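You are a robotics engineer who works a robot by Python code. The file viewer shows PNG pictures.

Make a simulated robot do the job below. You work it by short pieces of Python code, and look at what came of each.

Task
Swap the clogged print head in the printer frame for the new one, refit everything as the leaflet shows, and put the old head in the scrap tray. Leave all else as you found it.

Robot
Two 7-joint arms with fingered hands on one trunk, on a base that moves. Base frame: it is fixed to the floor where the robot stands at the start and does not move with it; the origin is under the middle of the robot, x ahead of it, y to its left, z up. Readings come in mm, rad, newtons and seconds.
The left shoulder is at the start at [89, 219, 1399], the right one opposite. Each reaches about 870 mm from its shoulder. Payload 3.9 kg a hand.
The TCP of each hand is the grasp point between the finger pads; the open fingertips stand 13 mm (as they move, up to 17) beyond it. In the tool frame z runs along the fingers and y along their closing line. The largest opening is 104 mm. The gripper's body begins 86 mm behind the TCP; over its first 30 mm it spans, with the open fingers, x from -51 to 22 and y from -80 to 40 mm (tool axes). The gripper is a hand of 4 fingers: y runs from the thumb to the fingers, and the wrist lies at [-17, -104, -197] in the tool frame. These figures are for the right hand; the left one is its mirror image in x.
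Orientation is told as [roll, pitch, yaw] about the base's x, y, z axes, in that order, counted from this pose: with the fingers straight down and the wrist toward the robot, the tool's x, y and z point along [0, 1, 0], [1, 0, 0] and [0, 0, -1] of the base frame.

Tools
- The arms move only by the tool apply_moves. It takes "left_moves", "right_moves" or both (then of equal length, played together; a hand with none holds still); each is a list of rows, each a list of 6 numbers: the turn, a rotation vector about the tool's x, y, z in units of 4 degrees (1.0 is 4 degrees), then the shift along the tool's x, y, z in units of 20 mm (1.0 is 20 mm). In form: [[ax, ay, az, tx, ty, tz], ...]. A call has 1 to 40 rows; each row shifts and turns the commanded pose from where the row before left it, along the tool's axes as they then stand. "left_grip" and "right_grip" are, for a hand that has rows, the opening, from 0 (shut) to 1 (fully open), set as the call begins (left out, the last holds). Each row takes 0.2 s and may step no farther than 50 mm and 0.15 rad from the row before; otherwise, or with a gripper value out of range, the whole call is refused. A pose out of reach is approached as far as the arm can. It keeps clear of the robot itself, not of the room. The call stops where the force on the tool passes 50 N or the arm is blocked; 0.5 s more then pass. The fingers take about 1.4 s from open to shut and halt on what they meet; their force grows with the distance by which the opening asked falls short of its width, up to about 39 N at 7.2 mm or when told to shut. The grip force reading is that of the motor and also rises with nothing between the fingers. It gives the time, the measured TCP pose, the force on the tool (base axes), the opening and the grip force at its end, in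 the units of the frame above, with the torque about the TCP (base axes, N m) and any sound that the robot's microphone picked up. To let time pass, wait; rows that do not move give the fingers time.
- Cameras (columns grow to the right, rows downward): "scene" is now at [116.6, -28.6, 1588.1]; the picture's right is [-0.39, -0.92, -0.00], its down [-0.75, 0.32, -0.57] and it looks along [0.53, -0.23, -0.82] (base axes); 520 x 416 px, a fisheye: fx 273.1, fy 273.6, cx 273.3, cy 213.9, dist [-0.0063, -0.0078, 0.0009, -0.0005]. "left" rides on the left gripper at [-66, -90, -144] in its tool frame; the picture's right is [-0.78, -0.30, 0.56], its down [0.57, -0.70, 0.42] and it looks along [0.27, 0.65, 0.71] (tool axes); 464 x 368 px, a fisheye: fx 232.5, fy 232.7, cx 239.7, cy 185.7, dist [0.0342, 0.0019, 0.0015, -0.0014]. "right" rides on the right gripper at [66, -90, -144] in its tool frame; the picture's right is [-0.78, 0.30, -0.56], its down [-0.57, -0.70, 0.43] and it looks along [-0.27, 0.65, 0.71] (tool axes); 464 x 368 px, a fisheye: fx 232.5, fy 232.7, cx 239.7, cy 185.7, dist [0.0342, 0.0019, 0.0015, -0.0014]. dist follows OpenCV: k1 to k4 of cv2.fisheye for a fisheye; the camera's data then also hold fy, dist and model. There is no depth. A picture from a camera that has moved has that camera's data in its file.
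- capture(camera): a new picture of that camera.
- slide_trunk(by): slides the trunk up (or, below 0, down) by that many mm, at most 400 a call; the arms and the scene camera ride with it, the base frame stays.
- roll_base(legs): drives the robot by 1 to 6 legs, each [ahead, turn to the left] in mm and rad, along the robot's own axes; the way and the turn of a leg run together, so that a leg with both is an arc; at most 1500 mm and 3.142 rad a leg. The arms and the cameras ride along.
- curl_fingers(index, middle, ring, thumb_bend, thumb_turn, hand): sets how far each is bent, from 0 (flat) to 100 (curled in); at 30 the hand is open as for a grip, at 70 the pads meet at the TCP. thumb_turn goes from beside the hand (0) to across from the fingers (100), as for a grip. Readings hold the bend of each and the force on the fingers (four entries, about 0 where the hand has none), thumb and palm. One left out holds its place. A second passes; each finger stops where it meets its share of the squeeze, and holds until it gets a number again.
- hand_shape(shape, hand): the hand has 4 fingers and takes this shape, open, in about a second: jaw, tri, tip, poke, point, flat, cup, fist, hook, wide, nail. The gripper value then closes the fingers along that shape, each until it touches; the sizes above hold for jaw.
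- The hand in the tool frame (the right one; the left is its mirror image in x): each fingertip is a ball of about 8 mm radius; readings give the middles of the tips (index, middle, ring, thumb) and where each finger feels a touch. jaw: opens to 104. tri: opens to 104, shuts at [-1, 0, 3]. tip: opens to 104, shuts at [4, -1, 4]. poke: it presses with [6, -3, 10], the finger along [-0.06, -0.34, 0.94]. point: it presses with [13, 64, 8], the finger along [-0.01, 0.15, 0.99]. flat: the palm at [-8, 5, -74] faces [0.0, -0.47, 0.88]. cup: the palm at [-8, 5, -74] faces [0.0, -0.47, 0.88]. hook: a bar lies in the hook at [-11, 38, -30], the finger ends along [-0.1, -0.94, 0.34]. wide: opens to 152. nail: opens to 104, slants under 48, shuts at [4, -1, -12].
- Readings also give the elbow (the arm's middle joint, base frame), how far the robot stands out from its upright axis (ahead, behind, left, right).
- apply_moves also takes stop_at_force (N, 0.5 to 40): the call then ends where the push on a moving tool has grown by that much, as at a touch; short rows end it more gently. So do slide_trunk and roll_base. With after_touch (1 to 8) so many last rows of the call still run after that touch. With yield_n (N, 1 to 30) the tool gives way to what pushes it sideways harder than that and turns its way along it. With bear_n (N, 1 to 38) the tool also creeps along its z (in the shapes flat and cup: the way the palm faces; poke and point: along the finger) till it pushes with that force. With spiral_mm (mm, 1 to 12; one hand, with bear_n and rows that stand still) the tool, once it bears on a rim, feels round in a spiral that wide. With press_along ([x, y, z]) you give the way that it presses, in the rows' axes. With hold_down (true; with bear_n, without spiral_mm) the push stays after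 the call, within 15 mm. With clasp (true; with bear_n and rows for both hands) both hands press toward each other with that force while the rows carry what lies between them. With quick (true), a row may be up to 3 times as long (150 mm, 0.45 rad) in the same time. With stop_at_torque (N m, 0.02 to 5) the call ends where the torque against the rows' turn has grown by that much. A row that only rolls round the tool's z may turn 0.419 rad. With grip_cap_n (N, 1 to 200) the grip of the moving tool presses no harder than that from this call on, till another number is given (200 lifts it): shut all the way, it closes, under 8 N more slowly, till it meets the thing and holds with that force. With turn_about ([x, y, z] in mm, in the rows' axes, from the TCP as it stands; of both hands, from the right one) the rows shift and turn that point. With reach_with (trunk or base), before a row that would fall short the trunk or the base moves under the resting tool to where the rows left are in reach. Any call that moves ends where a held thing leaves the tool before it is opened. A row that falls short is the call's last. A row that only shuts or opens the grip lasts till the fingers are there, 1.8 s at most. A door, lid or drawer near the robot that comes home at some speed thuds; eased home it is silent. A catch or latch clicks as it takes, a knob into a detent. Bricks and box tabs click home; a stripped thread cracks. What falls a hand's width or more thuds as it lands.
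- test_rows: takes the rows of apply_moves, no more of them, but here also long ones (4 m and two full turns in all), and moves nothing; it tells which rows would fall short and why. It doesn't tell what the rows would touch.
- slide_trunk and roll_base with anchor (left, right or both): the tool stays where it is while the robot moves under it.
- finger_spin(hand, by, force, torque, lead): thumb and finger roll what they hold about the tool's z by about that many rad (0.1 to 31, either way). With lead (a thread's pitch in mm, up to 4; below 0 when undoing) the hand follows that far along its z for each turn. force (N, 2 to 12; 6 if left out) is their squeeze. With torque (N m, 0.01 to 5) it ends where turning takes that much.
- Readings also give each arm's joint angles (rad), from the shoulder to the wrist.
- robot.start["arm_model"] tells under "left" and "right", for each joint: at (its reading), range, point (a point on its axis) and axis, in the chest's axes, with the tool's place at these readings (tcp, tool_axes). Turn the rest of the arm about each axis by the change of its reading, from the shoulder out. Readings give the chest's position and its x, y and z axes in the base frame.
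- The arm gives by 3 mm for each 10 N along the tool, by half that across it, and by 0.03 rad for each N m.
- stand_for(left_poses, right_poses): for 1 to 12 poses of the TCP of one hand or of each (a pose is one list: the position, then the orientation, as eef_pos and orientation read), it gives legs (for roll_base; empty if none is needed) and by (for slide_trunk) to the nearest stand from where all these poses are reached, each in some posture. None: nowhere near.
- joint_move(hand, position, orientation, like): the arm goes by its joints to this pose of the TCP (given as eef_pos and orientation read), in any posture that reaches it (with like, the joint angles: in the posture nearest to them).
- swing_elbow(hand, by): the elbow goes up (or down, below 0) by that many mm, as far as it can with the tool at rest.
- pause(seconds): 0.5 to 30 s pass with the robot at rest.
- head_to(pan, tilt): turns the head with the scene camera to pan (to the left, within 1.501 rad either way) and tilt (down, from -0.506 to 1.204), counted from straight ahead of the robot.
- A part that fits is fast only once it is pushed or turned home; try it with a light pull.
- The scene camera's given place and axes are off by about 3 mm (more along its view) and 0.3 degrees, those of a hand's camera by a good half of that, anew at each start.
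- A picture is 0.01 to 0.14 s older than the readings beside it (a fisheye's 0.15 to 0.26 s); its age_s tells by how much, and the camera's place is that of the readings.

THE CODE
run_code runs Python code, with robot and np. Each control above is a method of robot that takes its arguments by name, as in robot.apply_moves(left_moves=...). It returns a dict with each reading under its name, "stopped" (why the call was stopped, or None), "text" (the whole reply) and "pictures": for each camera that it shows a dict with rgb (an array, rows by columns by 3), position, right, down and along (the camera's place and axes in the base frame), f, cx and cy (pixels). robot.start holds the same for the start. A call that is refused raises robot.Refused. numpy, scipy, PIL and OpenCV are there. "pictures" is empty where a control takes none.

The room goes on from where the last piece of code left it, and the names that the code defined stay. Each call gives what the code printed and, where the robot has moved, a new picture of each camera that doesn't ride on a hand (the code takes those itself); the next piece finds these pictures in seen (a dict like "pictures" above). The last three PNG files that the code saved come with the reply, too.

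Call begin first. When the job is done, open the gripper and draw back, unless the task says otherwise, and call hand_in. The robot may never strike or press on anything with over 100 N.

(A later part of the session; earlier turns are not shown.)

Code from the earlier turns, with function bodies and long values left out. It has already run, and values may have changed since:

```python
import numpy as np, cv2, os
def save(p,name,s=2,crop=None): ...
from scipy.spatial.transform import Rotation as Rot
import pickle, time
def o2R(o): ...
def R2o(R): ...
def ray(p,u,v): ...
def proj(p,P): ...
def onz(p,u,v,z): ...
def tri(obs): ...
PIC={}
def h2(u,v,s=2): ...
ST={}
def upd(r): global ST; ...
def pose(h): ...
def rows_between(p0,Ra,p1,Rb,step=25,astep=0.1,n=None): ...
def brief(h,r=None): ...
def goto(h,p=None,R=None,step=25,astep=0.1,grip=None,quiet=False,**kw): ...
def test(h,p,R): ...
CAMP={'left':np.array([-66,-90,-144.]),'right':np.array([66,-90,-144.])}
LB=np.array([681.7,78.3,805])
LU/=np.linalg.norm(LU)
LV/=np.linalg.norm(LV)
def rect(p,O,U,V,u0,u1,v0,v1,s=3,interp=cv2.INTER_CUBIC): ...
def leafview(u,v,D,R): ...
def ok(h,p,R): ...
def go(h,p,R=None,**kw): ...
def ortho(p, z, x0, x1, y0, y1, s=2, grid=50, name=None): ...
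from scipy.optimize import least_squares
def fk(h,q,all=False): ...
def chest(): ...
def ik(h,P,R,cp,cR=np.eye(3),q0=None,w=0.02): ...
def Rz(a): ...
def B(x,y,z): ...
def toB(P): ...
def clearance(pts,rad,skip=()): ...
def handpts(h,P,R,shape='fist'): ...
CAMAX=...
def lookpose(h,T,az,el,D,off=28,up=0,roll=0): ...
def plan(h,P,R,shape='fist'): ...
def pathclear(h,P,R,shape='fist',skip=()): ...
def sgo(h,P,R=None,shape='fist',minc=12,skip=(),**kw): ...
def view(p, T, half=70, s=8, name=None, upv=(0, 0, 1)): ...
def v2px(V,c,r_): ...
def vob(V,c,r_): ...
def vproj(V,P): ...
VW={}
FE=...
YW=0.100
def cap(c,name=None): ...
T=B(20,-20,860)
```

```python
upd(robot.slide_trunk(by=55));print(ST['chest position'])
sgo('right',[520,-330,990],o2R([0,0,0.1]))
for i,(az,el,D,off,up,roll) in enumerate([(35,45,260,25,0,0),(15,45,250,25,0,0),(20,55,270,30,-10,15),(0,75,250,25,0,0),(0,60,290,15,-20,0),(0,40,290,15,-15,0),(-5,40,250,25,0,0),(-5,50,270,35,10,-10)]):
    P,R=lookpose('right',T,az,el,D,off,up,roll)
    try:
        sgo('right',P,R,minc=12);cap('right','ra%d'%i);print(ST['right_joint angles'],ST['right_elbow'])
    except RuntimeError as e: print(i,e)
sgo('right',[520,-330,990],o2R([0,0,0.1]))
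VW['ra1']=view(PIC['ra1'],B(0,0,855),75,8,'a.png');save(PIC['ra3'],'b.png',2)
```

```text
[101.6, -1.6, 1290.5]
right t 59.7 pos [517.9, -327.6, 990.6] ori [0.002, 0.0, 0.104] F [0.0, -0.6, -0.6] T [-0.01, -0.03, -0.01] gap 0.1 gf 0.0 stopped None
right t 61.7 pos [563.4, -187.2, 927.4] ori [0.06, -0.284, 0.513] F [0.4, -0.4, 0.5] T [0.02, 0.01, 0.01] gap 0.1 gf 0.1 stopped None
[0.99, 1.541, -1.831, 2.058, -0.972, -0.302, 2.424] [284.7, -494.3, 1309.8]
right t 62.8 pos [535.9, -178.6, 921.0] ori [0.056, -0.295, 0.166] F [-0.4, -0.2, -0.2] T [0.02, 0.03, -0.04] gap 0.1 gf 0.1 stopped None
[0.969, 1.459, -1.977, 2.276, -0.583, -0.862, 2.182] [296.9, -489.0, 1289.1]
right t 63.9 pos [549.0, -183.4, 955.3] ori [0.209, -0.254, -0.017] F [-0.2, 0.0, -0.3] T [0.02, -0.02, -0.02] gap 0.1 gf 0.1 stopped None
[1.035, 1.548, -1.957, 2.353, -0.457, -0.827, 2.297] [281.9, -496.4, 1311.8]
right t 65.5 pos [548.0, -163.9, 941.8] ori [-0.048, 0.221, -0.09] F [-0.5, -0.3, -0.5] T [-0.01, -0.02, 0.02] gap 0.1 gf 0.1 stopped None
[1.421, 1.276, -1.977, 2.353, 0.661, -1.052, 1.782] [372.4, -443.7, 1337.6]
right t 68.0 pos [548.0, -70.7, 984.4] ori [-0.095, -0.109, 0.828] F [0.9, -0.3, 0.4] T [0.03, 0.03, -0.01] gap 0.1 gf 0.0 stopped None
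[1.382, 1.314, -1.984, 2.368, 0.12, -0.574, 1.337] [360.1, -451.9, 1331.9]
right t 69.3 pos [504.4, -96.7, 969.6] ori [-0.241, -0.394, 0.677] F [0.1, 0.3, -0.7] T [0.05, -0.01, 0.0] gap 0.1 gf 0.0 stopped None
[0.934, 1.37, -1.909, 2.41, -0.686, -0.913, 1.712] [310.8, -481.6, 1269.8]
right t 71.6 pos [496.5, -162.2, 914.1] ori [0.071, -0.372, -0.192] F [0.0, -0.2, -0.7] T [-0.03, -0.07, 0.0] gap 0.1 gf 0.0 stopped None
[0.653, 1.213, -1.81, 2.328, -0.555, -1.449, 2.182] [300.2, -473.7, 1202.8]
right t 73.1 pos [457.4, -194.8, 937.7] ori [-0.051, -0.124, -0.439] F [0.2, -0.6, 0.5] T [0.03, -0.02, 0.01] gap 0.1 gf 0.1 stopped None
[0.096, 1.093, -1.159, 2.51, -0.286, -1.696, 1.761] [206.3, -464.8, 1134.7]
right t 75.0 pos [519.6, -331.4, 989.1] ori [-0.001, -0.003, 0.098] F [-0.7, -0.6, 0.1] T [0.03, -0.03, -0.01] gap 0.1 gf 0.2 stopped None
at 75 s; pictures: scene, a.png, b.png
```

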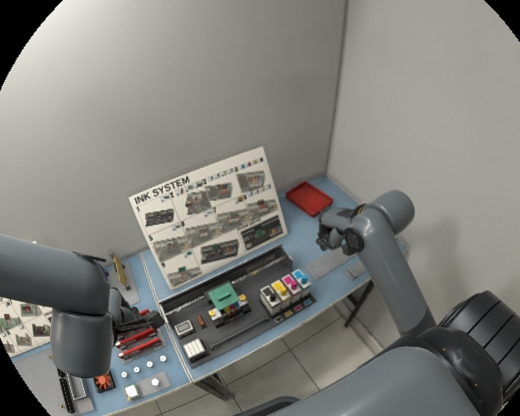

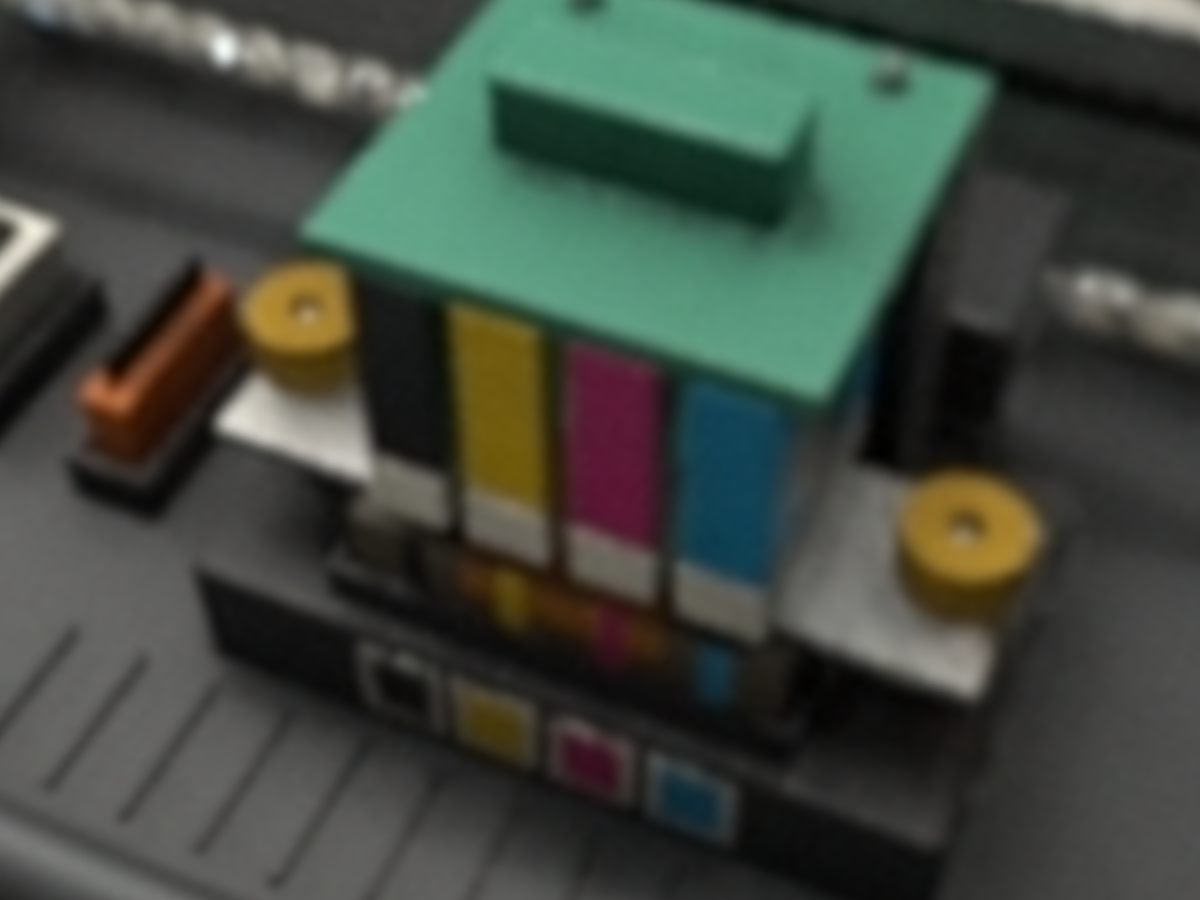

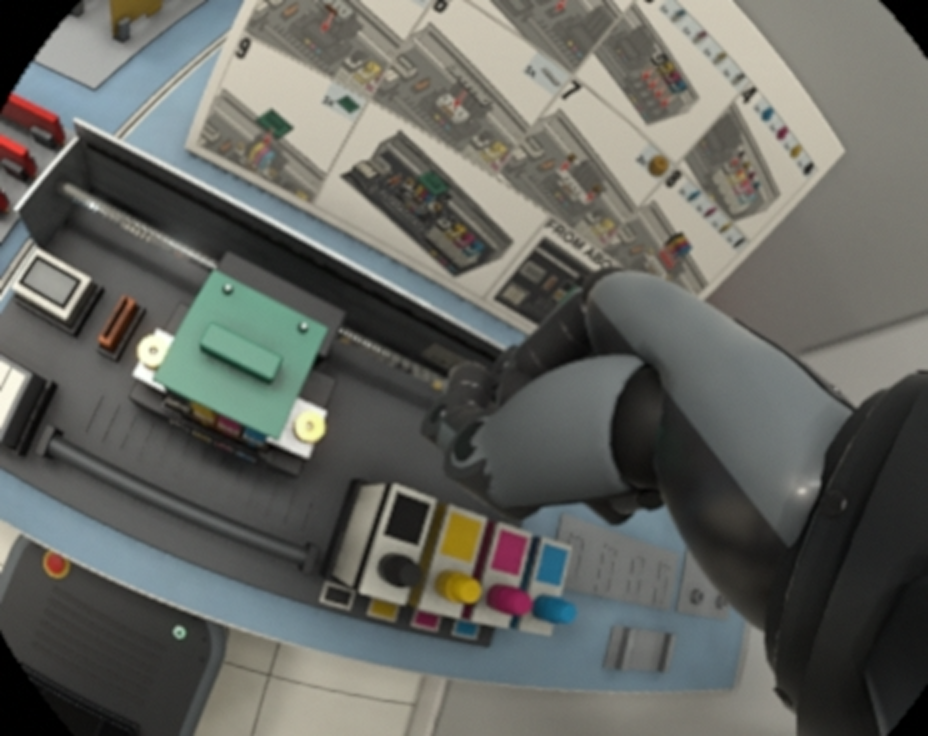

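```python
import copy
from scipy.sparse import lil_matrix
def camR(p):
    M=np.stack([p['right'],p['down'],p['along']],1);u,s,vt=np.linalg.svd(M);return u@vt
def moved(p,d):
    R=camR(p);q=dict(p);q['position']=p['position']+R@d[:3];R2=R@Rot.from_rotvec(d[3:]).as_matrix()
    q['right'],q['down'],q['along']=R2.T;return q
EX,EY,EZ=Rz(YW).T
def patch(p,P,U,V,hs,s):
    us=np.arange(-hs,hs+1e-6,1/s)
    G=P+us[None,:,None]*U-us[:,None,None]*V
    m=proj(p,G).astype(np.float32)
    if m[...,0].min()<2 or m[...,1].min()<2 or m[...,0].max()>461 or m[...,1].max()>365: return None
    if np.hypot(m[...,0]-239.7,m[...,1]-185.7).max()>250: return None
    return cv2.remap(p['rgb'].astype(np.float32),m[...,0],m[...,1],cv2.INTER_CUBIC)
def feat(im,sig,s):
    im=np.sqrt(np.maximum(im,1));a=cv2.GaussianBlur(im,(0,0),max(sig*s,0.3));return a
def match(pr,p,P,U,V,hs,srch):
    Dr=np.linalg.norm(P-pr['position'])/232;Dp=np.linalg.norm(P-p['position'])/232
    n=np.cross(U,V)
    if abs(n@(P-p['position']))/(Dp*232)<0.4: return None
    s=2
    a=patch(pr,P,U,V,hs,s);b=patch(p,P,U,V,hs+srch,s)
    if a is None or b is None: return None
    sr=Dr*(0.6 if pr['cam']=='left' else 1.3);sp=Dp*(0.6 if p['cam']=='left' else 1.3);sm=max(sr,sp)*1.15
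    a=feat(a,np.sqrt(sm**2-sr**2),s);b=feat(b,np.sqrt(sm**2-sp**2),s)
    c=cv2.matchTemplate(b,a,cv2.TM_CCOEFF_NORMED)
    j,i=np.unravel_index(c.argmax(),c.shape)
    if c[j,i]<0.88 or min(i,j)<1 or i>=c.shape[1]-1 or j>=c.shape[0]-1: return None
    w=c[j-1:j+2,i-1:i+2];g=np.array([w[1,2]-w[1,0],w[2,1]-w[0,1]])/2
    H=np.array([[w[1,2]+w[1,0]-2*w[1,1],(w[2,2]+w[0,0]-w[0,2]-w[2,0])/4],[0,w[2,1]+w[0,1]-2*w[1,1]]]);H[1,0]=H[0,1]
    ev=np.linalg.eigvalsh(-H)
    if ev[0]<0.12*ev[1]: return None
    o=-np.linalg.solve(H,g)
    du=(i+o[0])/s-srch;dv=-((j+o[1])/s-srch)
    return proj(p,P+du*U+dv*V),c[j,i]
names=[n for n in PIC if PIC[n]['cam']!='scene']
print(names)
ortho(PIC['la6'],795,420,700,-320,130,3,50,'a.png');
# rough heights
pa,pb=PIC['la6'],PIC['ra3']
save(pa,'b.png',3)
```

```text
['l0', 'r0', 'l1', 'l2', 'l3', 'l4', 'r1', 'l5', 'c1', 'c2', 'c3', 'la0', 'la1', 'la2', 'la3', 'la4', 'la5', 'la6', 'la7', 'ra0', 'ra1', 'ra2', 'ra3', 'ra4', 'ra5', 'ra6', 'ra7']
at 75 s; pictures: a.png, b.png
```

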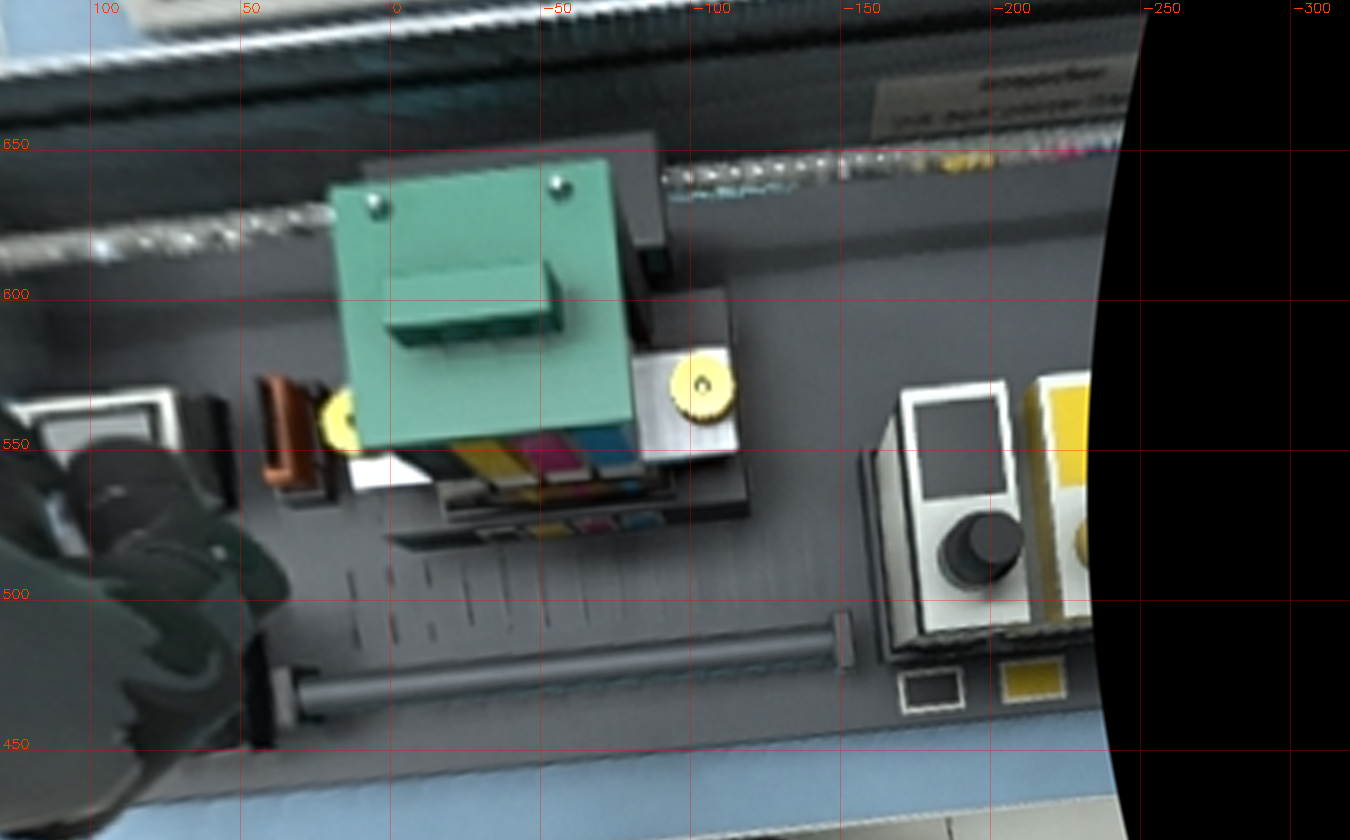

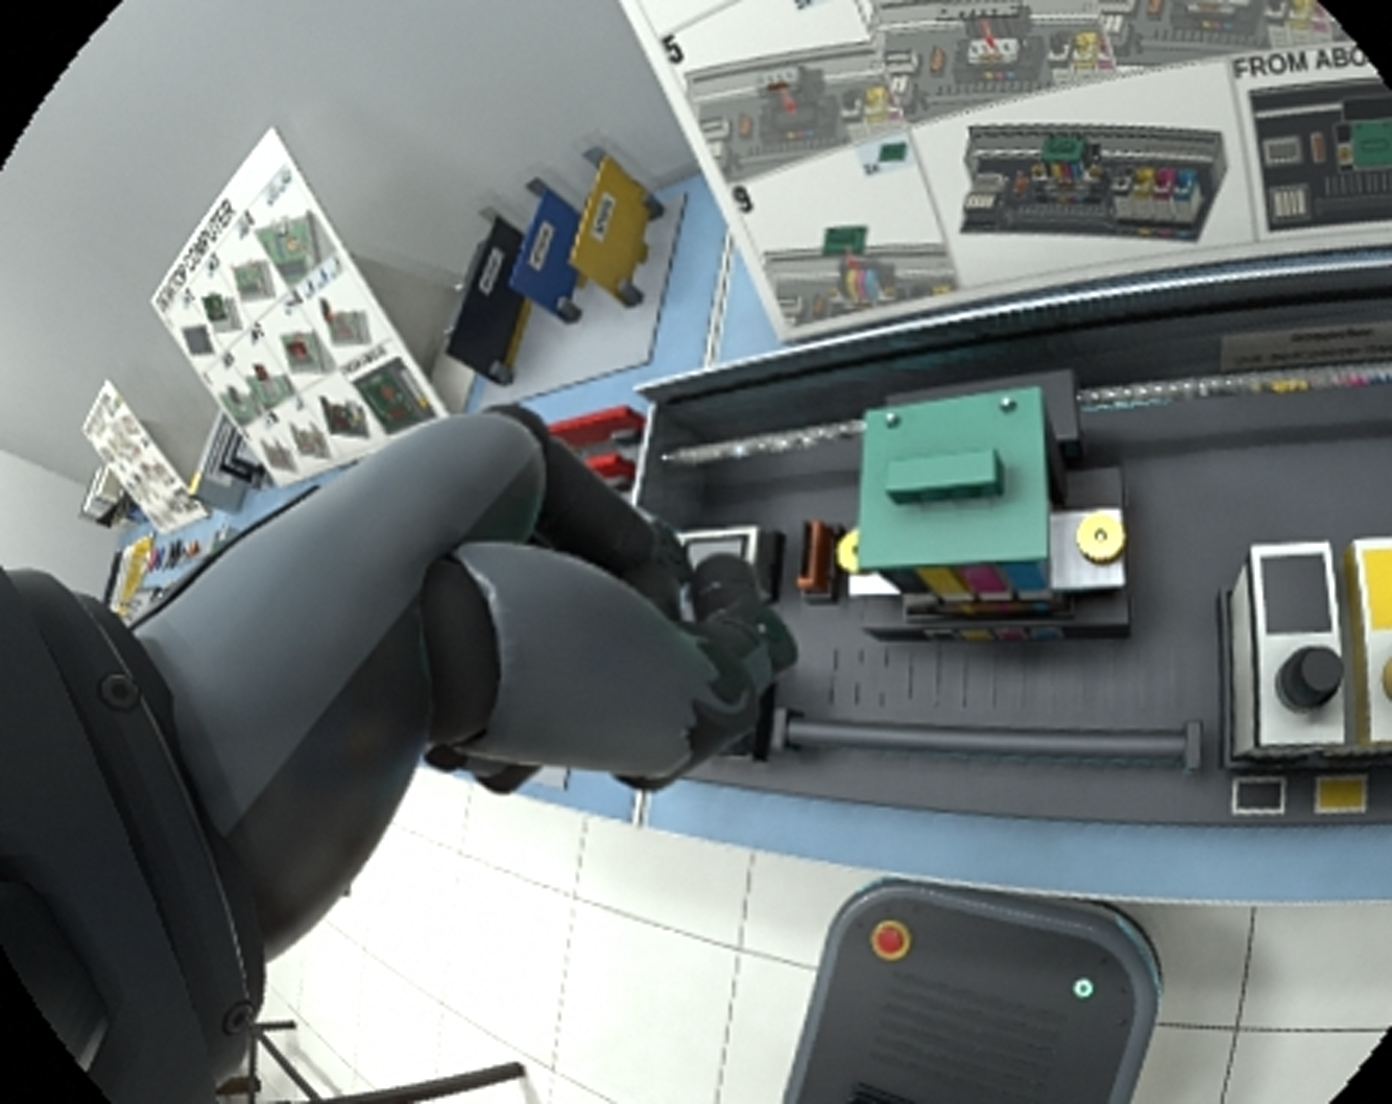

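```python
def ob(n,u,v,s): return (PIC[n],*h2(u,v,s))
LM=[]
def addlm(name,P,U,V,hs,ref=None): LM.append(dict(name=name,P=np.array(P,float),U=U,V=V,hs=hs,ref=ref))
for nm,obs,hs in [('flK',[ob('la6',1258,796,3),ob('ra3',339,596,2)],12),('flY',[ob('la6',1340,794,3),ob('ra3',381,609,2)],12),
  ('flM',[ob('l5',1075,1048,3),ob('ra3',427,620,2)],12),('flC',[ob('l5',1087,968,3),ob('ra3',465,629,2)],12),
  ('tK',[ob('la6',1296,592,3),ob('ra3',408,518,2)],13),('tM',[ob('l5',873,1068,3),ob('ra3',509,552,2)],13),('tC',[ob('l5',888,972,3),ob('ra3',550,565,2)],13),
  ('capst',[ob('l4',768,742,3),ob('ra3',49,278,2)],14),
  ('rackFL',[ob('l5',990,804,3),ob('r1',13,470,3)],8),('rackBL',[ob('l5',866,798,3),ob('r1',127,373,3)],8),('rackBR',[ob('l5',892,481,3),ob('r1',449,628,3)],8),('rackFR',[ob('l5',997,464,3),ob('r1',366,757,3)],8),
  ('nhO',[ob('l5',765,528,3),ob('r1',498,452,3)],12)]:
    P,e=tri(obs);print(nm,P,toB(P).round(1),e);addlm(nm,P,-EY,EX,hs,ref=[n for n in PIC if PIC[n] is obs[0][0]][0])
addlm('tY',LM[4]['P']*0.5+LM[5]['P']*0.5,-EY,EX,13)
for k,hs in [('nutL',6.5),('nutR',6.5)]:
    addlm(k,tri([vob(VW[n],*c) for n,c in FE[k].items()])[0],-EY,EX,hs,'c1')
for k in ['covBL','covBR']:
    addlm(k,tri([vob(VW[n],*c) for n,c in FE[k].items()])[0],-EY,EX,4,'c1')
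for y in (21,7,-7,-21): addlm('lab%d'%y,B(-24.5,y,820.5),-EY,EZ,7,'c2')
for u in range(25,420,35):
    for v in range(20,290,35): addlm('lf%d_%d'%(u,v),LB+LU*u+LV*v,LU,LV,14)
def handmask(p,P):
    u,v=proj(p,P)
    if p['cam']=='left': return u<275 and 125<v and (v<275 or u<100)
    return u>205 and 125<v and (v<275 or u>365)
def collect(pics,srch):
    OB=[]
    for li,L in enumerate(LM):
        n_=np.cross(L['U'],L['V'])
        ref=L['ref']
        if ref is None:
            c=[(np.linalg.norm(L['P']-p['position'])**2/abs(n_@(L['P']-p['position'])),n) for n,p in pics.items() if p['cam']=='left' and not handmask(p,L['P']) and patch(p,L['P'],L['U'],L['V'],L['hs'],0.5) is not None]
            if not c: continue
            ref=L['ref']=min(c)[1]
        o=[(ref,proj(pics[ref],L['P']))]
        for n,p in pics.items():
            if n==ref or handmask(p,L['P']): continue
            m=match(pics[ref],p,L['P'],L['U'],L['V'],L['hs'],srch)
            if m: o.append((n,m[0]))
        if len(o)>=3: OB+=[(li,n,uv) for n,uv in o]
    return OB
pics={n:PIC[n] for n in names}
t0=time.time();OB=collect(pics,7);print(len(OB),time.time()-t0)
from collections import Counter
print(Counter(n for _,n,_ in OB));print({LM[k]['name']:v for k,v in Counter(l for l,_,_ in OB).items() if not LM[k]['name'].startswith('lf')})
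```

```text
flK [ 470.3 -179.6  801.5] [ -82.2 -110.   801.5] [0.7, 0.6]
flY [ 473.1 -214.3  792.2] [ -82.9 -144.8  792.2] [0.5, 0.4]
flM [ 479.8 -235.8  818.6] [ -78.4 -166.9  818.6] [1.0, 0.9]
flC [ 482.5 -266.3  817.2] [ -78.7 -197.5  817.2] [1.0, 0.9]
tK [ 528.  -173.5  875. ] [ -24.2 -109.7  875. ] [0.3, 0.3]
tM [ 532.9 -229.   888.9] [ -24.8 -165.4  888.9] [0.7, 0.6]
tC [ 536.3 -260.   887.9] [ -24.6 -196.6  887.9] [1.2, 1.0]
capst [545.4  78.7 812.3] [ 18.3 139.5 812.3] [0.5, 0.6]
rackFL [ 539.1 -326.5  793.8] [ -28.4 -263.1  793.8] [1.1, 1.3]
rackBL [ 599.6 -320.5  793.8] [  32.4 -263.1  793.8] [0.6, 0.7]
rackBR [ 617.4 -493.1  795.7] [  32.9 -436.7  795.7] [0.8, 1.2]
rackFR [ 557.8 -499.9  795. ] [ -27.1 -437.5  795. ] [0.4, 0.6]
nhO [ 686.6 -459.   809.3] [ 105.1 -409.6  809.3] [0.6, 0.8]
915 12.445109844207764
Counter({'l0': 61, 'la3': 61, 'la1': 56, 'ra6': 49, 'la2': 48, 'la0': 48, 'ra2': 47, 'ra7': 45, 'l3': 44, 'ra3': 40, 'r0': 37, 'l1': 37, 'ra1': 34, 'c2': 33, 'l4': 31, 'la4': 29, 'ra0': 29, 'la7': 28, 'l2': 28, 'c3': 24, 'la6': 19, 'la5': 19, 'c1': 18, 'ra4': 17, 'l5': 14, 'ra5': 13, 'r1': 6})
{'flK': 7, 'flM': 4, 'flC': 3, 'tK': 6, 'rackBL': 3, 'tY': 3, 'covBL': 6, 'covBR': 11, 'lab21': 8, 'lab7': 11, 'lab-7': 9, 'lab-21': 8}
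at 75 s; pictures: none, as the robot has not moved
```

```python
MOUNT={'left':np.zeros(6),'right':np.zeros(6)}
DV={n:np.zeros(6) for n in names}
def BA(OB,sp=0.5,sr=0.002):
    ls=sorted({l for l,_,_ in OB});li={l:i for i,l in enumerate(ls)}
    byv={n:[(li[l],uv) for l,m,uv in OB if m==n] for n in names}
    idx={n:np.array([a for a,_ in v],int) for n,v in byv.items()};uvs={n:np.array([b for _,b in v]).reshape(-1,2) for n,v in byv.items()}
    nv=len(names);sc=np.array([1,1,1,.003,.003,.003])
    def unpack(x): return x[:12].reshape(2,6)*sc,x[12:12+6*nv].reshape(nv,6)*sc,x[12+6*nv:].reshape(-1,3)
    def f(x):
        M,D,X=unpack(x);r=[]
        for i,n in enumerate(names):
            p=PIC[n];q=moved(p,M[int(p['cam']=='right')]+D[i])
            if len(idx[n]):
                e=(proj(q,X[idx[n]])-uvs[n])/0.2;nn=np.linalg.norm(e,axis=1,keepdims=True)
                r.append((e*np.sqrt(4*np.log1p(nn**2/4)/np.maximum(nn**2,1e-12))).ravel())
        r.append((M/np.array([1.7]*3+[.003]*3)).ravel())
        for i,n in enumerate(names):
            # noise is at the TCP
            p=PIC[n];a=CAMAX[p['cam']]@(-CAMP[p['cam']])
            r.append(np.r_[(D[i,:3]+np.cross(D[i,3:],a))/sp,D[i,3:]/sr])
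        return np.concatenate(r)
    x0=np.r_[MOUNT['left']/sc,MOUNT['right']/sc,np.concatenate([DV[n]/sc for n in names]),np.concatenate([LM[l]['P'] for l in ls])]
    x=x0.copy()
    for it in range(12):
        r=f(x);J=np.zeros((len(r),len(x)))
        for j in range(len(x)):
            y=x.copy();y[j]+=1e-4;J[:,j]=(f(y)-r)/1e-4
        H=J.T@J;dx=-np.linalg.solve(H+1e-6*np.eye(len(x)),J.T@r)
        a=1
        while a>0.01 and (f(x+a*dx)**2).sum()>(r**2).sum(): a/=2
        x=x+a*dx
        if np.abs(a*dx).max()<0.02:break
    M,D,X=unpack(x);MOUNT['left'],MOUNT['right']=M
    for i,n in enumerate(names):DV[n]=D[i]
    for l in ls:LM[l]['P']=X[li[l]]
    e=np.array([np.linalg.norm(proj(moved(PIC[n],MOUNT[PIC[n]['cam']]+DV[n]),LM[l]['P'])-uv) for l,n,uv in OB])
    sd=np.sqrt(np.diag(np.linalg.inv(H))[:12]).reshape(2,6)*sc
    print('it',it,'err med',np.median(e).round(3),np.percentile(e,90).round(3));print(M.round(4));print(sd.round(4))
    TD=np.array([np.r_[D[i,:3]+np.cross(D[i,3:],CAMAX[PIC[n]['cam']]@(-CAMP[PIC[n]['cam']])),D[i,3:]] for i,n in enumerate(names)])
    print('pose noise',TD.std(0).round(4))
np.set_printoptions(suppress=True,linewidth=150)
t0=time.time();BA(OB);print(time.time()-t0)
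```

```text
it 11 err med 0.092 0.309
[[ 2.6268 -3.2475  0.4925 -0.0029 -0.0004 -0.0035]
 [ 2.562  -0.7737 -1.2487  0.0025 -0.0064 -0.0001]]
[[0.3698 0.3617 0.3525 0.0009 0.0009 0.0008]
 [0.4306 0.3902 0.3878 0.001  0.001  0.0009]]
pose noise [0.9754 0.8117 0.8188 0.0031 0.0037 0.0026]
23.33978796005249
at 75 s; pictures: none, as the robot has not moved
```

```python
pics={n:moved(PIC[n],MOUNT[PIC[n]['cam']]+DV[n]) for n in names}
for L in LM:
    if L['name'].startswith('fl'): 
        print(L['name'],toB(L['P']).round(1))
OB=collect(pics,4);print(len(OB));BA(OB,1.0,0.003)
print({LM[k]['name']:(v,toB(LM[k]['P']).round(1).tolist()) for k,v in Counter(l for l,_,_ in OB).items() if not LM[k]['name'].startswith('lf')})
for n in names:
    d=DV[n];R=camR(PIC[n]);print(n,(R@(d[:3]+np.cross(d[3:],CAMAX[PIC[n]['cam']]@(-CAMP[PIC[n]['cam']])))).round(1),(R@d[3:]).round(4))
```

```text
flK [ -79.2 -107.3  810.1]
flY [ -82.9 -144.8  792.2]
flM [ -80.7 -170.1  812. ]
flC [ -81.1 -201.5  811.8]
1005
it 11 err med 0.078 0.245
[[ 2.3985 -2.9287  0.868  -0.0022  0.0008 -0.0031]
 [ 1.8171 -0.9186 -1.2444  0.0015 -0.0052  0.0004]]
[[0.5872 0.5771 0.5768 0.0013 0.0013 0.0012]
 [0.6675 0.6003 0.6342 0.0014 0.0013 0.0013]]
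pose noise [1.1423 0.9519 1.0506 0.0032 0.0042 0.0024]
{'flK': (8, [-79.2, -106.5, 810.2]), 'flM': (6, [-80.5, -170.5, 810.8]), 'flC': (4, [-80.9, -202.0, 810.7]), 'tK': (5, [-24.9, -105.9, 883.7]), 'tC': (3, [-22.7, -196.6, 883.8]), 'rackBL': (3, [24.1, -266.0, 804.8]), 'tY': (3, [-24.9, -140.2, 884.2]), 'nutL': (6, [-0.6, 45.2, 862.7]), 'covBL': (6, [42.1, 28.6, 895.5]), 'covBR': (11, [42.8, -33.5, 894.9]), 'lab21': (11, [-21.4, 19.4, 820.8]), 'lab7': (12, [-21.4, 5.5, 821.2]), 'lab-7': (10, [-21.4, -8.6, 821.1]), 'lab-21': (9, [-21.2, -22.5, 821.2])}
l0 [-0.5 -0.2 -0.6] [0.0012 0.0015 0.0002]
r0 [ 0.1 -0.   1.6] [-0.0007 -0.     -0.0034]
l1 [ 1.5 -2.7 -0.3] [ 0.0003 -0.0024 -0.0027]
l2 [ 0.1  0.1 -0. ] [-0.0001  0.0017 -0.0006]
l3 [-1.7 -0.2  0.5] [-0.001  -0.0009 -0.0004]
l4 [2.  0.7 2.7] [-0.0018 -0.0021 -0.0007]
r1 [-0.   0.6 -0.4] [0.0003 0.0004 0.0007]
l5 [ 0.2 -1.9 -0.3] [ 0.0018  0.0014 -0.0002]
c1 [0.2 0.2 1.3] [-0.0002 -0.0043  0.    ]
c2 [ 1.2  1.7 -0.3] [-0.0048  0.0065 -0.0022]
c3 [ 0.4 -0.6  0.1] [ 0.0032 -0.0026 -0.002 ]
la0 [-0.4  1.5 -1.8] [-0.0011  0.0027 -0.0016]
la1 [-2.3 -1.1 -0.7] [ 0.0059 -0.0009  0.0122]
la2 [-0.6  0.4 -0.6] [-0.0022  0.0015  0.0029]
la3 [-0.3 -0.1 -1.3] [ 0.0004 -0.      0.0002]
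la4 [0.3 0.4 0.7] [ 0.0019 -0.0029  0.007 ]
la5 [ 0.9 -1.4 -0.4] [-0.0053 -0.001  -0.0092]
la6 [-1.1  2.6 -0.7] [ 0.006  -0.0017 -0.0012]
la7 [-0.4 -0.9 -0. ] [-0.0016  0.0032  0.0021]
ra0 [ 0.6  1.  -0.7] [-0.0011  0.0012 -0.0044]
ra1 [ 2.5 -1.3  0.4] [ 0.     -0.0002  0.0122]
ra2 [-0.5  1.1 -1.1] [-0.0061 -0.0031 -0.0009]
ra3 [-0.6 -0.2  2.2] [ 0.0034 -0.0037 -0.0042]
ra4 [ 0.  -0.3  0.4] [-0.002   0.     -0.0005]
ra5 [ 0.1  0.8 -1.2] [0.0006 0.0029 0.0019]
ra6 [-0.3  0.3  0.6] [0.0042 0.0011 0.0017]
ra7 [-1.4 -0.5  0. ] [ 0.0002  0.0017 -0.0012]
at 75 s; pictures: none, as the robot has not moved
```

```python
pics={n:moved(PIC[n],MOUNT[PIC[n]['cam']]+DV[n]) for n in names}
good={l for l,_,_ in OB}
ACT=[LM[l] for l in sorted(good) if LM[l]['name'] not in('covBL','covBR','nutL','rackBL')]
def locate(p,srch=5,verbose=True,sp=1.2,sr=0.004,lms=None):
    q0=moved(p,MOUNT[p['cam']]);q=q0;d=np.zeros(6)
    a=CAMAX[p['cam']]@(-CAMP[p['cam']])
    for rnd in range(2):
        X=[];UV=[];nm=[]
        for L in (lms or ACT):
            m=match(pics[L['ref']],q,L['P'],L['U'],L['V'],L['hs'],srch if rnd==0 else 2)
            if m:X.append(L['P']);UV.append(m[0]);nm.append(L['name'])
        if len(X)<2:
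            if verbose:print('locate: too few',len(X))
            return q0
        X=np.array(X);UV=np.array(UV)
        def f(x):
            x=x*[1,1,1,.003,.003,.003]
            e=(proj(moved(q0,x),X)-UV)/0.15;nn=np.linalg.norm(e,axis=1,keepdims=True)
            return np.r_[(e*np.sqrt(4*np.log1p(nn**2/4)/np.maximum(nn**2,1e-12))).ravel(),(x[:3]+np.cross(x[3:],a))/sp,x[3:]/sr]
        def f0(x):
            x=x*[1,1,1,.003,.003,.003]
            return np.r_[((proj(moved(q0,x),X)-UV)/0.5).ravel(),(x[:3]+np.cross(x[3:],a))/sp,x[3:]/sr]
        s=least_squares(f0,d/[1,1,1,.003,.003,.003],loss='soft_l1');s=least_squares(f,s.x);d=s.x*[1,1,1,.003,.003,.003];q=moved(q0,d)
    e=np.linalg.norm(proj(q,X)-UV,axis=1);R=camR(q0)
    q['dtcp']=R@(d[:3]+np.cross(d[3:],a));q['drot']=R@d[3:];q['nlm']=len(X)
    if 'hand' in p:
        P,Rh=p['hand'][p['cam']];q['tcp']=(P+q['dtcp'],Rot.from_rotvec(q['drot']).as_matrix()@Rh)
    if verbose:print('locate',p['cam'],len(X),'near',sum(not n.startswith('lf') for n in nm),'med',np.median(e).round(2),'dtcp',q['dtcp'].round(1),'drot',q['drot'].round(4))
    return q
P0=np.array([535,-165,935.]);Rr=o2R([0,-0.1,0.1])
sgo('right',P0,Rr)
def rep(tag):
    q=locate(cap('right'),verbose=False);print(tag,'read',ST['right_eef_pos'],ST['right_orientation'],'vis',q['tcp'][0].round(2),R2o(q['tcp'][1]).round(4),q['nlm'])
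rep('a');upd(robot.pause(seconds=0.5));rep('b')
for i in range(3):
    upd(robot.apply_moves(right_moves=[[0]*6]));rep('zero')
for s in (1,1,1,-1,-1,-1):
    upd(robot.apply_moves(right_moves=[[0,0,0,s*0.025,0,0]]));rep('x%+.1f'%(s*.5))
for s in (1,-1,-1,1):
    upd(robot.apply_moves(right_moves=[[0,0,0,0,s*1,0]]));rep('y%+.1f'%(s*20))
```

```text
right t 77.2 pos [533.3, -163.6, 938.1] ori [0.003, -0.102, 0.101] F [-0.1, 0.7, 0.6] T [-0.04, -0.02, -0.02] gap 0.1 gf 0.0 stopped None
a read [533.3, -163.6, 938.1] [0.003, -0.102, 0.101] vis [ 533.09 -162.23  936.99] [-0.0018 -0.1015  0.0976] 54
b read [533.3, -163.1, 938.0] [0.003, -0.102, 0.103] vis [ 533.14 -162.4   937.  ] [-0.0008 -0.1024  0.0995] 52
zero read [533.4, -163.3, 938.0] [0.003, -0.102, 0.103] vis [ 533.07 -162.5   937.04] [-0.0009 -0.1023  0.0997] 54
zero read [533.4, -163.1, 938.0] [0.003, -0.102, 0.103] vis [ 533.25 -162.49  936.93] [-0.0006 -0.1022  0.0996] 52
zero read [533.4, -163.2, 938.0] [0.003, -0.102, 0.103] vis [ 533.13 -162.49  937.02] [-0.0007 -0.1023  0.0997] 54
x+0.5 read [533.4, -163.2, 938.0] [0.003, -0.102, 0.103] vis [ 533.15 -162.53  937.  ] [-0.0008 -0.1023  0.0996] 52
x+0.5 read [534.0, -162.5, 937.4] [0.003, -0.102, 0.103] vis [ 532.24 -163.63  937.51] [ 0.0001 -0.1011  0.0988] 55
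x+0.5 read [533.4, -161.3, 937.1] [0.003, -0.102, 0.103] vis [ 532.63 -163.14  936.18] [ 0.     -0.1005  0.0988] 53
x-0.5 read [533.1, -162.3, 937.4] [0.003, -0.102, 0.103] vis [ 532.06 -161.13  936.74] [ 0.0014 -0.1019  0.099 ] 52
x-0.5 read [533.4, -161.9, 937.0] [0.003, -0.102, 0.103] vis [ 532.07 -161.73  937.  ] [ 0.0008 -0.1017  0.0987] 52
x-0.5 read [534.1, -163.2, 936.7] [0.003, -0.102, 0.103] vis [ 533.33 -162.72  936.45] [ 0.0022 -0.1019  0.0998] 52
y+20.0 read [553.6, -160.7, 937.9] [0.003, -0.102, 0.103] vis [ 554.8  -160.36  937.57] [ 0.0024 -0.1001  0.1017] 52
y-20.0 read [534.6, -163.9, 935.8] [0.003, -0.102, 0.103] vis [ 532.58 -164.62  936.3 ] [-0.0006 -0.1031  0.1001] 53
y-20.0 read [514.3, -165.4, 934.6] [0.003, -0.104, 0.101] vis [ 516.   -165.41  935.09] [ 0.001  -0.1037  0.0968] 56
y+20.0 read [534.3, -163.2, 934.3] [0.004, -0.095, 0.102] vis [ 531.66 -163.38  934.3 ] [ 0.0017 -0.0964  0.0969] 54
at 84 s; pictures: scene
```

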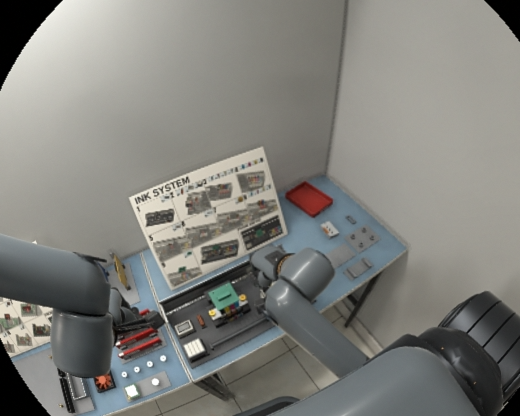

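```python
def rep(tag):
    upd(robot.pause(seconds=0.5))
    q=locate(cap('right'),verbose=False);cp,cR=chest();pf,Rf=fk('right',ST['right_joint angles'])
    print(tag,'read',ST['right_eef_pos'],ST['right_orientation'],'vis',q['tcp'][0].round(2),R2o(q['tcp'][1]).round(4),'chest',cp,'q',ST['right_joint angles'])
rep('start')
for s in (1,1,1,1,-1,-1,-1,-1):
    upd(robot.apply_moves(right_moves=[[0,0,0,s*0.025,0,0]]));rep('x%+.1f'%(s*.5))
for s in (1,-1,-1,1,1,-1):
    upd(robot.apply_moves(right_moves=[[0,0,0,0,s*1,0]]));rep('y%+.1f'%(s*20))
for s in (-1,1,-1,1):
    upd(robot.apply_moves(right_moves=[[0,0,0,0,0,s*0.5]]*2));rep('z%+.1f'%(s*20))
```

```text
start read [534.0, -163.9, 935.9] [0.004, -0.097, 0.102] vis [ 531.52 -164.2   935.57] [ 0.0014 -0.098   0.0982] chest [ 101.2   -0.7 1289.8] q [-0.346, 0.211, -0.456, 2.332, -0.171, -1.223, 0.316]
x+0.5 read [533.6, -164.0, 936.0] [0.003, -0.099, 0.102] vis [ 533.14 -163.11  936.08] [ 0.0012 -0.0994  0.098 ] chest [ 100.5    0.2 1291.5] q [-0.346, 0.211, -0.456, 2.332, -0.171, -1.223, 0.316]
x+0.5 read [533.6, -164.0, 936.0] [0.003, -0.099, 0.102] vis [ 532.86 -163.13  936.13] [ 0.0013 -0.0995  0.0981] chest [ 100.5    0.2 1291.5] q [-0.346, 0.211, -0.456, 2.332, -0.171, -1.223, 0.316]
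x+0.5 read [533.6, -164.0, 936.0] [0.003, -0.099, 0.102] vis [ 532.88 -163.13  936.13] [ 0.0013 -0.0995  0.0981] chest [ 100.5    0.2 1291.5] q [-0.346, 0.211, -0.456, 2.332, -0.171, -1.223, 0.316]
x+0.5 read [532.6, -161.9, 936.0] [0.003, -0.099, 0.102] vis [ 530.92 -162.09  935.53] [ 0.0012 -0.0999  0.0979] chest [ 100.5    0.2 1291.5] q [-0.347, 0.209, -0.461, 2.332, -0.175, -1.223, 0.318]
x-0.5 read [533.1, -162.6, 936.7] [0.003, -0.099, 0.102] vis [ 532.95 -162.75  936.47] [ 0.0012 -0.099   0.0982] chest [ 100.5    0.2 1291.5] q [-0.346, 0.209, -0.461, 2.334, -0.175, -1.227, 0.318]
x-0.5 read [533.1, -162.6, 936.7] [0.003, -0.099, 0.102] vis [ 532.91 -162.79  936.53] [ 0.0014 -0.099   0.0983] chest [ 100.5    0.2 1291.5] q [-0.346, 0.209, -0.461, 2.334, -0.175, -1.227, 0.318]
x-0.5 read [532.8, -163.3, 936.4] [0.003, -0.099, 0.102] vis [ 532.02 -163.39  936.12] [ 0.0016 -0.0979  0.0994] chest [ 100.5    0.3 1291.5] q [-0.344, 0.211, -0.456, 2.334, -0.169, -1.225, 0.316]
x-0.5 read [532.7, -163.3, 936.3] [0.003, -0.099, 0.102] vis [ 531.89 -163.27  936.02] [ 0.0016 -0.0979  0.0994] chest [ 100.5    0.2 1291.5] q [-0.346, 0.211, -0.456, 2.334, -0.169, -1.225, 0.316]
y+20.0 read [553.5, -162.5, 939.2] [0.003, -0.099, 0.102] vis [ 552.87 -162.59  939.38] [ 0.0004 -0.0987  0.0981] chest [ 100.6    0.2 1291.5] q [-0.272, 0.197, -0.435, 2.286, -0.145, -1.25, 0.314]
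y-20.0 read [534.3, -163.6, 936.7] [0.003, -0.099, 0.102] vis [ 533.71 -163.71  936.85] [ 0.0015 -0.0984  0.0979] chest [ 101.4   -0.  1290.7] q [-0.346, 0.211, -0.454, 2.334, -0.168, -1.225, 0.314]
y-20.0 read [513.7, -165.0, 933.6] [0.003, -0.099, 0.102] vis [ 512.21 -166.41  933.47] [ 0.0009 -0.0998  0.0986] chest [ 101.3   -0.  1290.7] q [-0.422, 0.225, -0.475, 2.377, -0.194, -1.194, 0.316]
y+20.0 read [533.2, -163.6, 935.1] [0.003, -0.099, 0.102] vis [ 531.7  -163.65  935.75] [ 0.0018 -0.0978  0.0982] chest [ 101.5   -0.  1290.7] q [-0.349, 0.211, -0.456, 2.335, -0.169, -1.223, 0.314]
y+20.0 read [553.4, -162.0, 938.7] [0.003, -0.099, 0.102] vis [ 553.   -161.63  938.5 ] [-0.0001 -0.0974  0.0996] chest [ 101.5   -0.  1290.7] q [-0.276, 0.197, -0.435, 2.286, -0.147, -1.246, 0.314]
y-20.0 read [533.7, -164.5, 934.9] [0.003, -0.099, 0.102] vis [ 531.69 -163.76  934.63] [ 0.0017 -0.0975  0.0988] chest [ 101.5    0.3 1291.8] q [-0.349, 0.211, -0.454, 2.334, -0.169, -1.223, 0.314]
z-20.0 read [530.8, -164.3, 956.1] [0.003, -0.099, 0.102] vis [ 530.05 -164.76  956.82] [ 0.0011 -0.0992  0.0985] chest [ 101.7    0.3 1291.8] q [-0.332, 0.209, -0.454, 2.386, -0.162, -1.292, 0.307]
z+20.0 read [532.8, -164.0, 935.3] [0.004, -0.1, 0.103] vis [ 533.11 -162.52  935.2 ] [ 0.0031 -0.0999  0.1003] chest [ 101.6    0.3 1291.8] q [-0.347, 0.211, -0.456, 2.337, -0.171, -1.225, 0.314]
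z-20.0 read [531.6, -165.9, 953.8] [0.004, -0.1, 0.103] vis [ 531.62 -166.31  954.07] [ 0.0023 -0.0995  0.1007] chest [ 101.6    0.3 1291.8] q [-0.332, 0.211, -0.45, 2.382, -0.161, -1.286, 0.307]
z+20.0 read [532.8, -164.6, 936.3] [0.003, -0.101, 0.101] vis [ 531.47 -164.02  935.6 ] [ 0.0017 -0.1006  0.0965] chest [ 101.7    0.3 1291.8] q [-0.347, 0.211, -0.454, 2.332, -0.169, -1.222, 0.314]
at 104 s; pictures: scene
```

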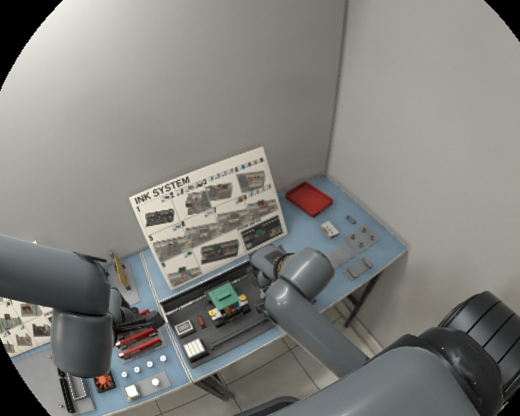

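```python
def vob2(n,c,r_): return (pics[n],*v2px(VW[n],c,r_))
FP={}
for k,v in FE.items():
    P,e=tri([vob2(n,*c) for n,c in v.items()]);FP[k]=P;print(k,P,toB(P).round(1),e)
def ob(n,u,v,s): return (pics[n],*h2(u,v,s))
for nm,obs in [('rackFL',[ob('l5',990,804,3),ob('r1',13,470,3)]),('rackBL',[ob('l5',866,798,3),ob('r1',127,373,3)]),('rackBR',[ob('l5',892,481,3),ob('r1',449,628,3)]),('rackFR',[ob('l5',997,464,3),ob('r1',366,757,3)]),
  ('nhO',[ob('l5',765,528,3),ob('r1',498,452,3)])]:
    P,e=tri(obs);print(nm,P,toB(P).round(1),e)
```

```text
covFL [523.9 -35.  894. ] [-14.4  28.5 894. ] [0.7, 0.6, 0.5]
covFR [530.3 -95.9 894.1] [-14.1 -32.8 894.1] [0.9, 0.5, 0.7]
covBL [581.3 -28.7 894.1] [ 43.3  29.  894.1] [0.1, 0.1]
covBR [587.  -90.1 894.9] [ 42.9 -32.6 894.9] [0.8, 0.3, 0.9]
hFL [545.  -46.3 906. ] [  5.4  15.1 906. ] [0.6, 0.6, 0.4]
hFR [548.6 -80.5 905.9] [  5.6 -19.3 905.9] [0.6, 0.4, 0.5]
hBR [558.9 -79.5 906.3] [ 16.  -19.3 906.3] [0.4, 0.3]
nutL [539.1 -19.3 862.6] [  2.3  42.6 862.6] [0.2, 0.4, 0.3]
nutR [ 548.8 -108.3  862. ] [  3.  -46.9 862. ] [0.6, 0.4, 0.2]
plFL [524.9 -13.6 849.9] [-11.3  49.7 849.9] [0.3, 0.4, 0.2]
plFR [ 535.5 -116.7  850.3] [-11.  -54.  850.3] [0.7, 0.5, 0.4]
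plBR [ 562.9 -113.7  851.1] [ 16.5 -53.7 851.1] [0.6, 0.7]
cbFL [515.8 -13.8 831.6] [-20.4  50.4 831.6] [0.1, 0.4, 0.4]
cbFR [ 526.7 -118.7  831.8] [-20.  -55.1 831.8] [0.4, 0.3, 0.7]
pinR [580.1 -79.8 897.8] [ 37.  -21.7 897.8] [0.4, 0.1, 0.4]
pinL [575.7 -40.5 898.4] [ 36.6  17.8 898.4] [0.1, 0.1]
labY [519.8 -59.1 821.2] [-20.9   4.9 821.2] [0.2, 0.2]
labC [522.  -87.  822.5] [-21.5 -23.1 822.5] [0.1, 0.1]
cyFRb [528.5 -91.7 851.4] [-15.5 -28.4 851.4] [0.2, 0.2]
cyFRw [529.4 -91.3 859.9] [-14.6 -28.1 859.9] [0.3, 0.3]
yeFRw [525.5 -64.1 860.9] [-15.7  -0.6 860.9] [0.0, 0.0]
yeFLw [525.2 -53.  859.8] [-14.9  10.4 859.8] [0.1, 0.1]
rackFL [ 535.9 -330.3  802.9] [ -32.  -266.5  802.9] [0.0, 0.0]
rackBL [ 594.6 -324.4  802.8] [  27.  -266.5  802.8] [0.5, 0.6]
rackBR [ 612.7 -492.1  803.6] [  28.3 -435.2  803.6] [0.1, 0.1]
rackFR [ 554.9 -499.   802.5] [ -29.9 -436.3  802.5] [0.5, 0.7]
nhO [ 679.5 -458.7  817.2] [  98.1 -408.6  817.2] [0.3, 0.4]
at 104 s; pictures: none, as the robot has not moved
```

```python
BO=B(2.6,-2.1,0)
BOX={'table':(-130,420,-700,900,801),'frame':(-100,110,-230,170,811),'back':(45,110,-230,170,880),'tanks':(-68,0,-220,-88,908),
 'carr':(-25,80,-54,54,907),'left':(-90,35,70,165,845),'other':(-130,400,170,900,850)}
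print('backwall top',tri([ob('la6',637,388,3),ob('ra3',76,122,2)]),toB(tri([ob('la6',637,388,3),ob('ra3',76,122,2)])[0]))
print('plugK',toB(tri([ob('la6',1318,672,3),ob('ra3',404,575,2)])[0]))
print('sidewall',toB(tri([ob('l5',775,880,3),ob('r1',70,200,3)])[0]),toB(tri([ob('l5',660,863,3),ob('r1',188,141,3)])[0]))
T=B(0,0,875)
for az,el,D,off,up,roll in[(-80,20,230,28,0,0),(-80,20,230,28,0,20),(-80,20,230,28,0,-20),(-70,20,220,32,0,20),(-85,15,220,28,-10,0),(-60,20,220,28,0,0),(-10,20,220,28,0,0),(-20,20,220,28,0,0)]:
    P,R=lookpose('left',T,az,el,D,off,up,roll);print(az,el,roll,end=' ');plan('left',P,R)
print(ST['left_joint angles'])
```

```text
backwall top (array([612.1, 101.4, 880.9]), [0.0, 0.1]) [ 84.34809267 157.49600761 880.9       ]
plugK [ -53.66037701 -103.12817066  905.8       ]
sidewall [  32.33091991 -222.71038863  860.4       ] [  91.23783049 -220.58062684  858.6       ]
-80 20 0 [611.  27. 894.] [-0.26 -0.71 -0.91] ('back', 0) ik 0.0 [ 1.03  0.96 -1.71  1.46 -2.32 -0.6  -2.52] mg 0.48 7 elb [ 398.  407. 1221.]
-80 20 20 [611.  16. 923.] [ 0.18 -0.77 -1.33] ('back', 12) ik 0.0 [ 1.    1.01 -1.6   1.56 -2.46 -0.57 -2.74] mg 0.26 7 elb [ 390.  417. 1226.]
-80 20 -20 [601.  35. 866.] [-0.61 -0.54 -0.58] ('back', 0) ik 0.0 [ 1.02  0.92 -1.78  1.4  -2.23 -0.6  -2.26] mg 0.63 5 elb [ 400.  400. 1212.]
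-70 20 20 [607.  30. 916.] [ 0.02 -0.81 -0.94] ('back', 6) ik 17.4 [ 2.04 -0.17 -2.57  1.97 -2.86  1.44 -0.24] mg 0.0 3 elb [ 425.   49. 1365.]
-85 15 0 [608.  -4. 924.] [-0.15 -0.99 -1.21] ('back', 3) ik 0.0 [ 1.08  0.8  -1.79  1.25 -2.37 -1.   -2.55] mg 0.45 7 elb [ 422.  369. 1209.]
-60 20 0 [582.  37. 891.] [-0.26 -0.71 -0.56] ('back', 0) ik 0.0 [ 0.2   0.92 -0.85  1.76 -2.54 -0.16 -2.77] mg 0.24 7 elb [ 245.  438. 1109.]
-10 20 0 [491.  30. 891.] [-0.26 -0.71  0.32] ('left', 9) ik 0.0 [ 1.69 -0.23 -2.37  1.84 -2.46  1.91  0.04] mg 0.1 6 elb [ 432.   58. 1271.]
-20 20 0 [508.  37. 891.] [-0.26 -0.71  0.14] ('left', 9) ik 0.0 [ 1.71 -0.19 -2.46  1.92 -2.66  1.87  0.05] mg 0.11 3 elb [ 439.   68. 1279.]
[2.424, 0.99, -2.328, 2.508, -2.042, 0.965, -0.918]
at 104 s; pictures: none, as the robot has not moved
```

```python
BOX['back']=(78,95,-230,165,882);BOX['sideL']=(30,95,150,165,862);BOX['sideR']=(30,95,-228,-215,862)
sgo('right',[520,-250,990],o2R([0,0,0.1]))
sgo('left',[560,110,980],o2R([0,-0.2,-0.2]));print(ST['left_joint angles'])
OBS=lookpose('left',T,-78,22,240,30,0,20);plan('left',*OBS)
sgo('left',[600,80,960],o2R([0,-0.5,-0.7]));print(ST['left_joint angles'])
print(pathclear('left',*OBS),test('left',*OBS))
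```

```text
right t 105.9 pos [521.2, -249.1, 990.0] ori [0.003, 0.003, 0.102] F [0.3, -0.5, 0.4] T [0.02, 0.05, -0.02] gap 0.1 gf 0.0 stopped None
left t 107.6 pos [560.0, 111.0, 977.9] ori [-0.005, -0.2, -0.202] F [-0.2, -0.1, 0.1] T [0.0, 0.02, 0.02] gap 0.1 gf 0.0 stopped None
[2.039, 0.89, -2.327, 2.323, -2.784, 0.922, -0.859]
[610.  30. 928.] [ 0.1  -0.76 -1.19] ('back', 19) ik 0.0 [ 0.93  1.08 -1.52  1.63 -2.45 -0.49 -2.72] mg 0.28 7 elb [ 370.  432. 1224.]
left t 109.8 pos [599.2, 80.6, 960.7] ori [0.007, -0.494, -0.708] F [-0.2, 0.9, 0.2] T [0.0, 0.0, 0.01] gap 0.1 gf 0.1 stopped None
[0.581, 1.272, -0.993, 2.114, -2.855, 0.307, -2.187]
('back', 19) every row is in reach
left fingertips at the last pose, as now bent (base frame): [[583.0, 63.0, 964.0], [599.0, 73.0, 965.0], [613.0, 86.0, 970.0], [590.0, 21.0, 951.0]]
at 110 s; pictures: scene
```

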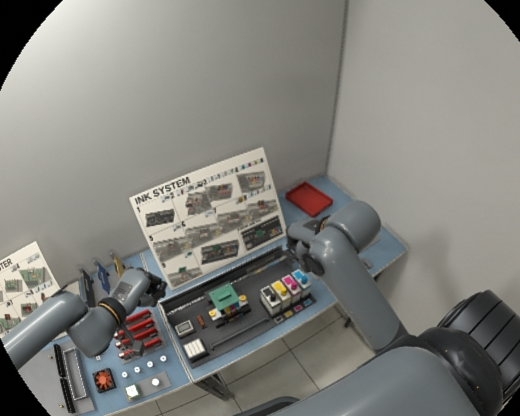

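```python
sgo('left',*OBS);print(ST['left_joint angles'],ST['left_elbow'])
def snap(c,name=None,wait=True,loc=True):
    if wait: upd(robot.pause(seconds=0.5))
    p=cap(c,name)
    q=locate(p) if loc else moved(p,MOUNT[c])
    if name: pics[name]=q
    return q
q=snap('left','o1');save(q,'a.png',2);VW['o1']=view(q,B(10,0,870),70,8,'b.png')
```

```text
left t 111.4 pos [610.8, 30.2, 929.4] ori [0.101, -0.763, -1.183] F [0.9, 0.1, 0.1] T [-0.02, 0.04, -0.02] gap 0.1 gf 0.1 stopped None
[0.778, 1.075, -1.302, 1.676, -2.707, -0.408, -2.543] [351.6, 441.1, 1197.8]
locate left 27 near 0 med 0.16 dtcp [-0.6 -1.8  1.1] drot [ 0.002  -0.0005 -0.001 ]
at 112 s; pictures: scene, a.png, b.png
```

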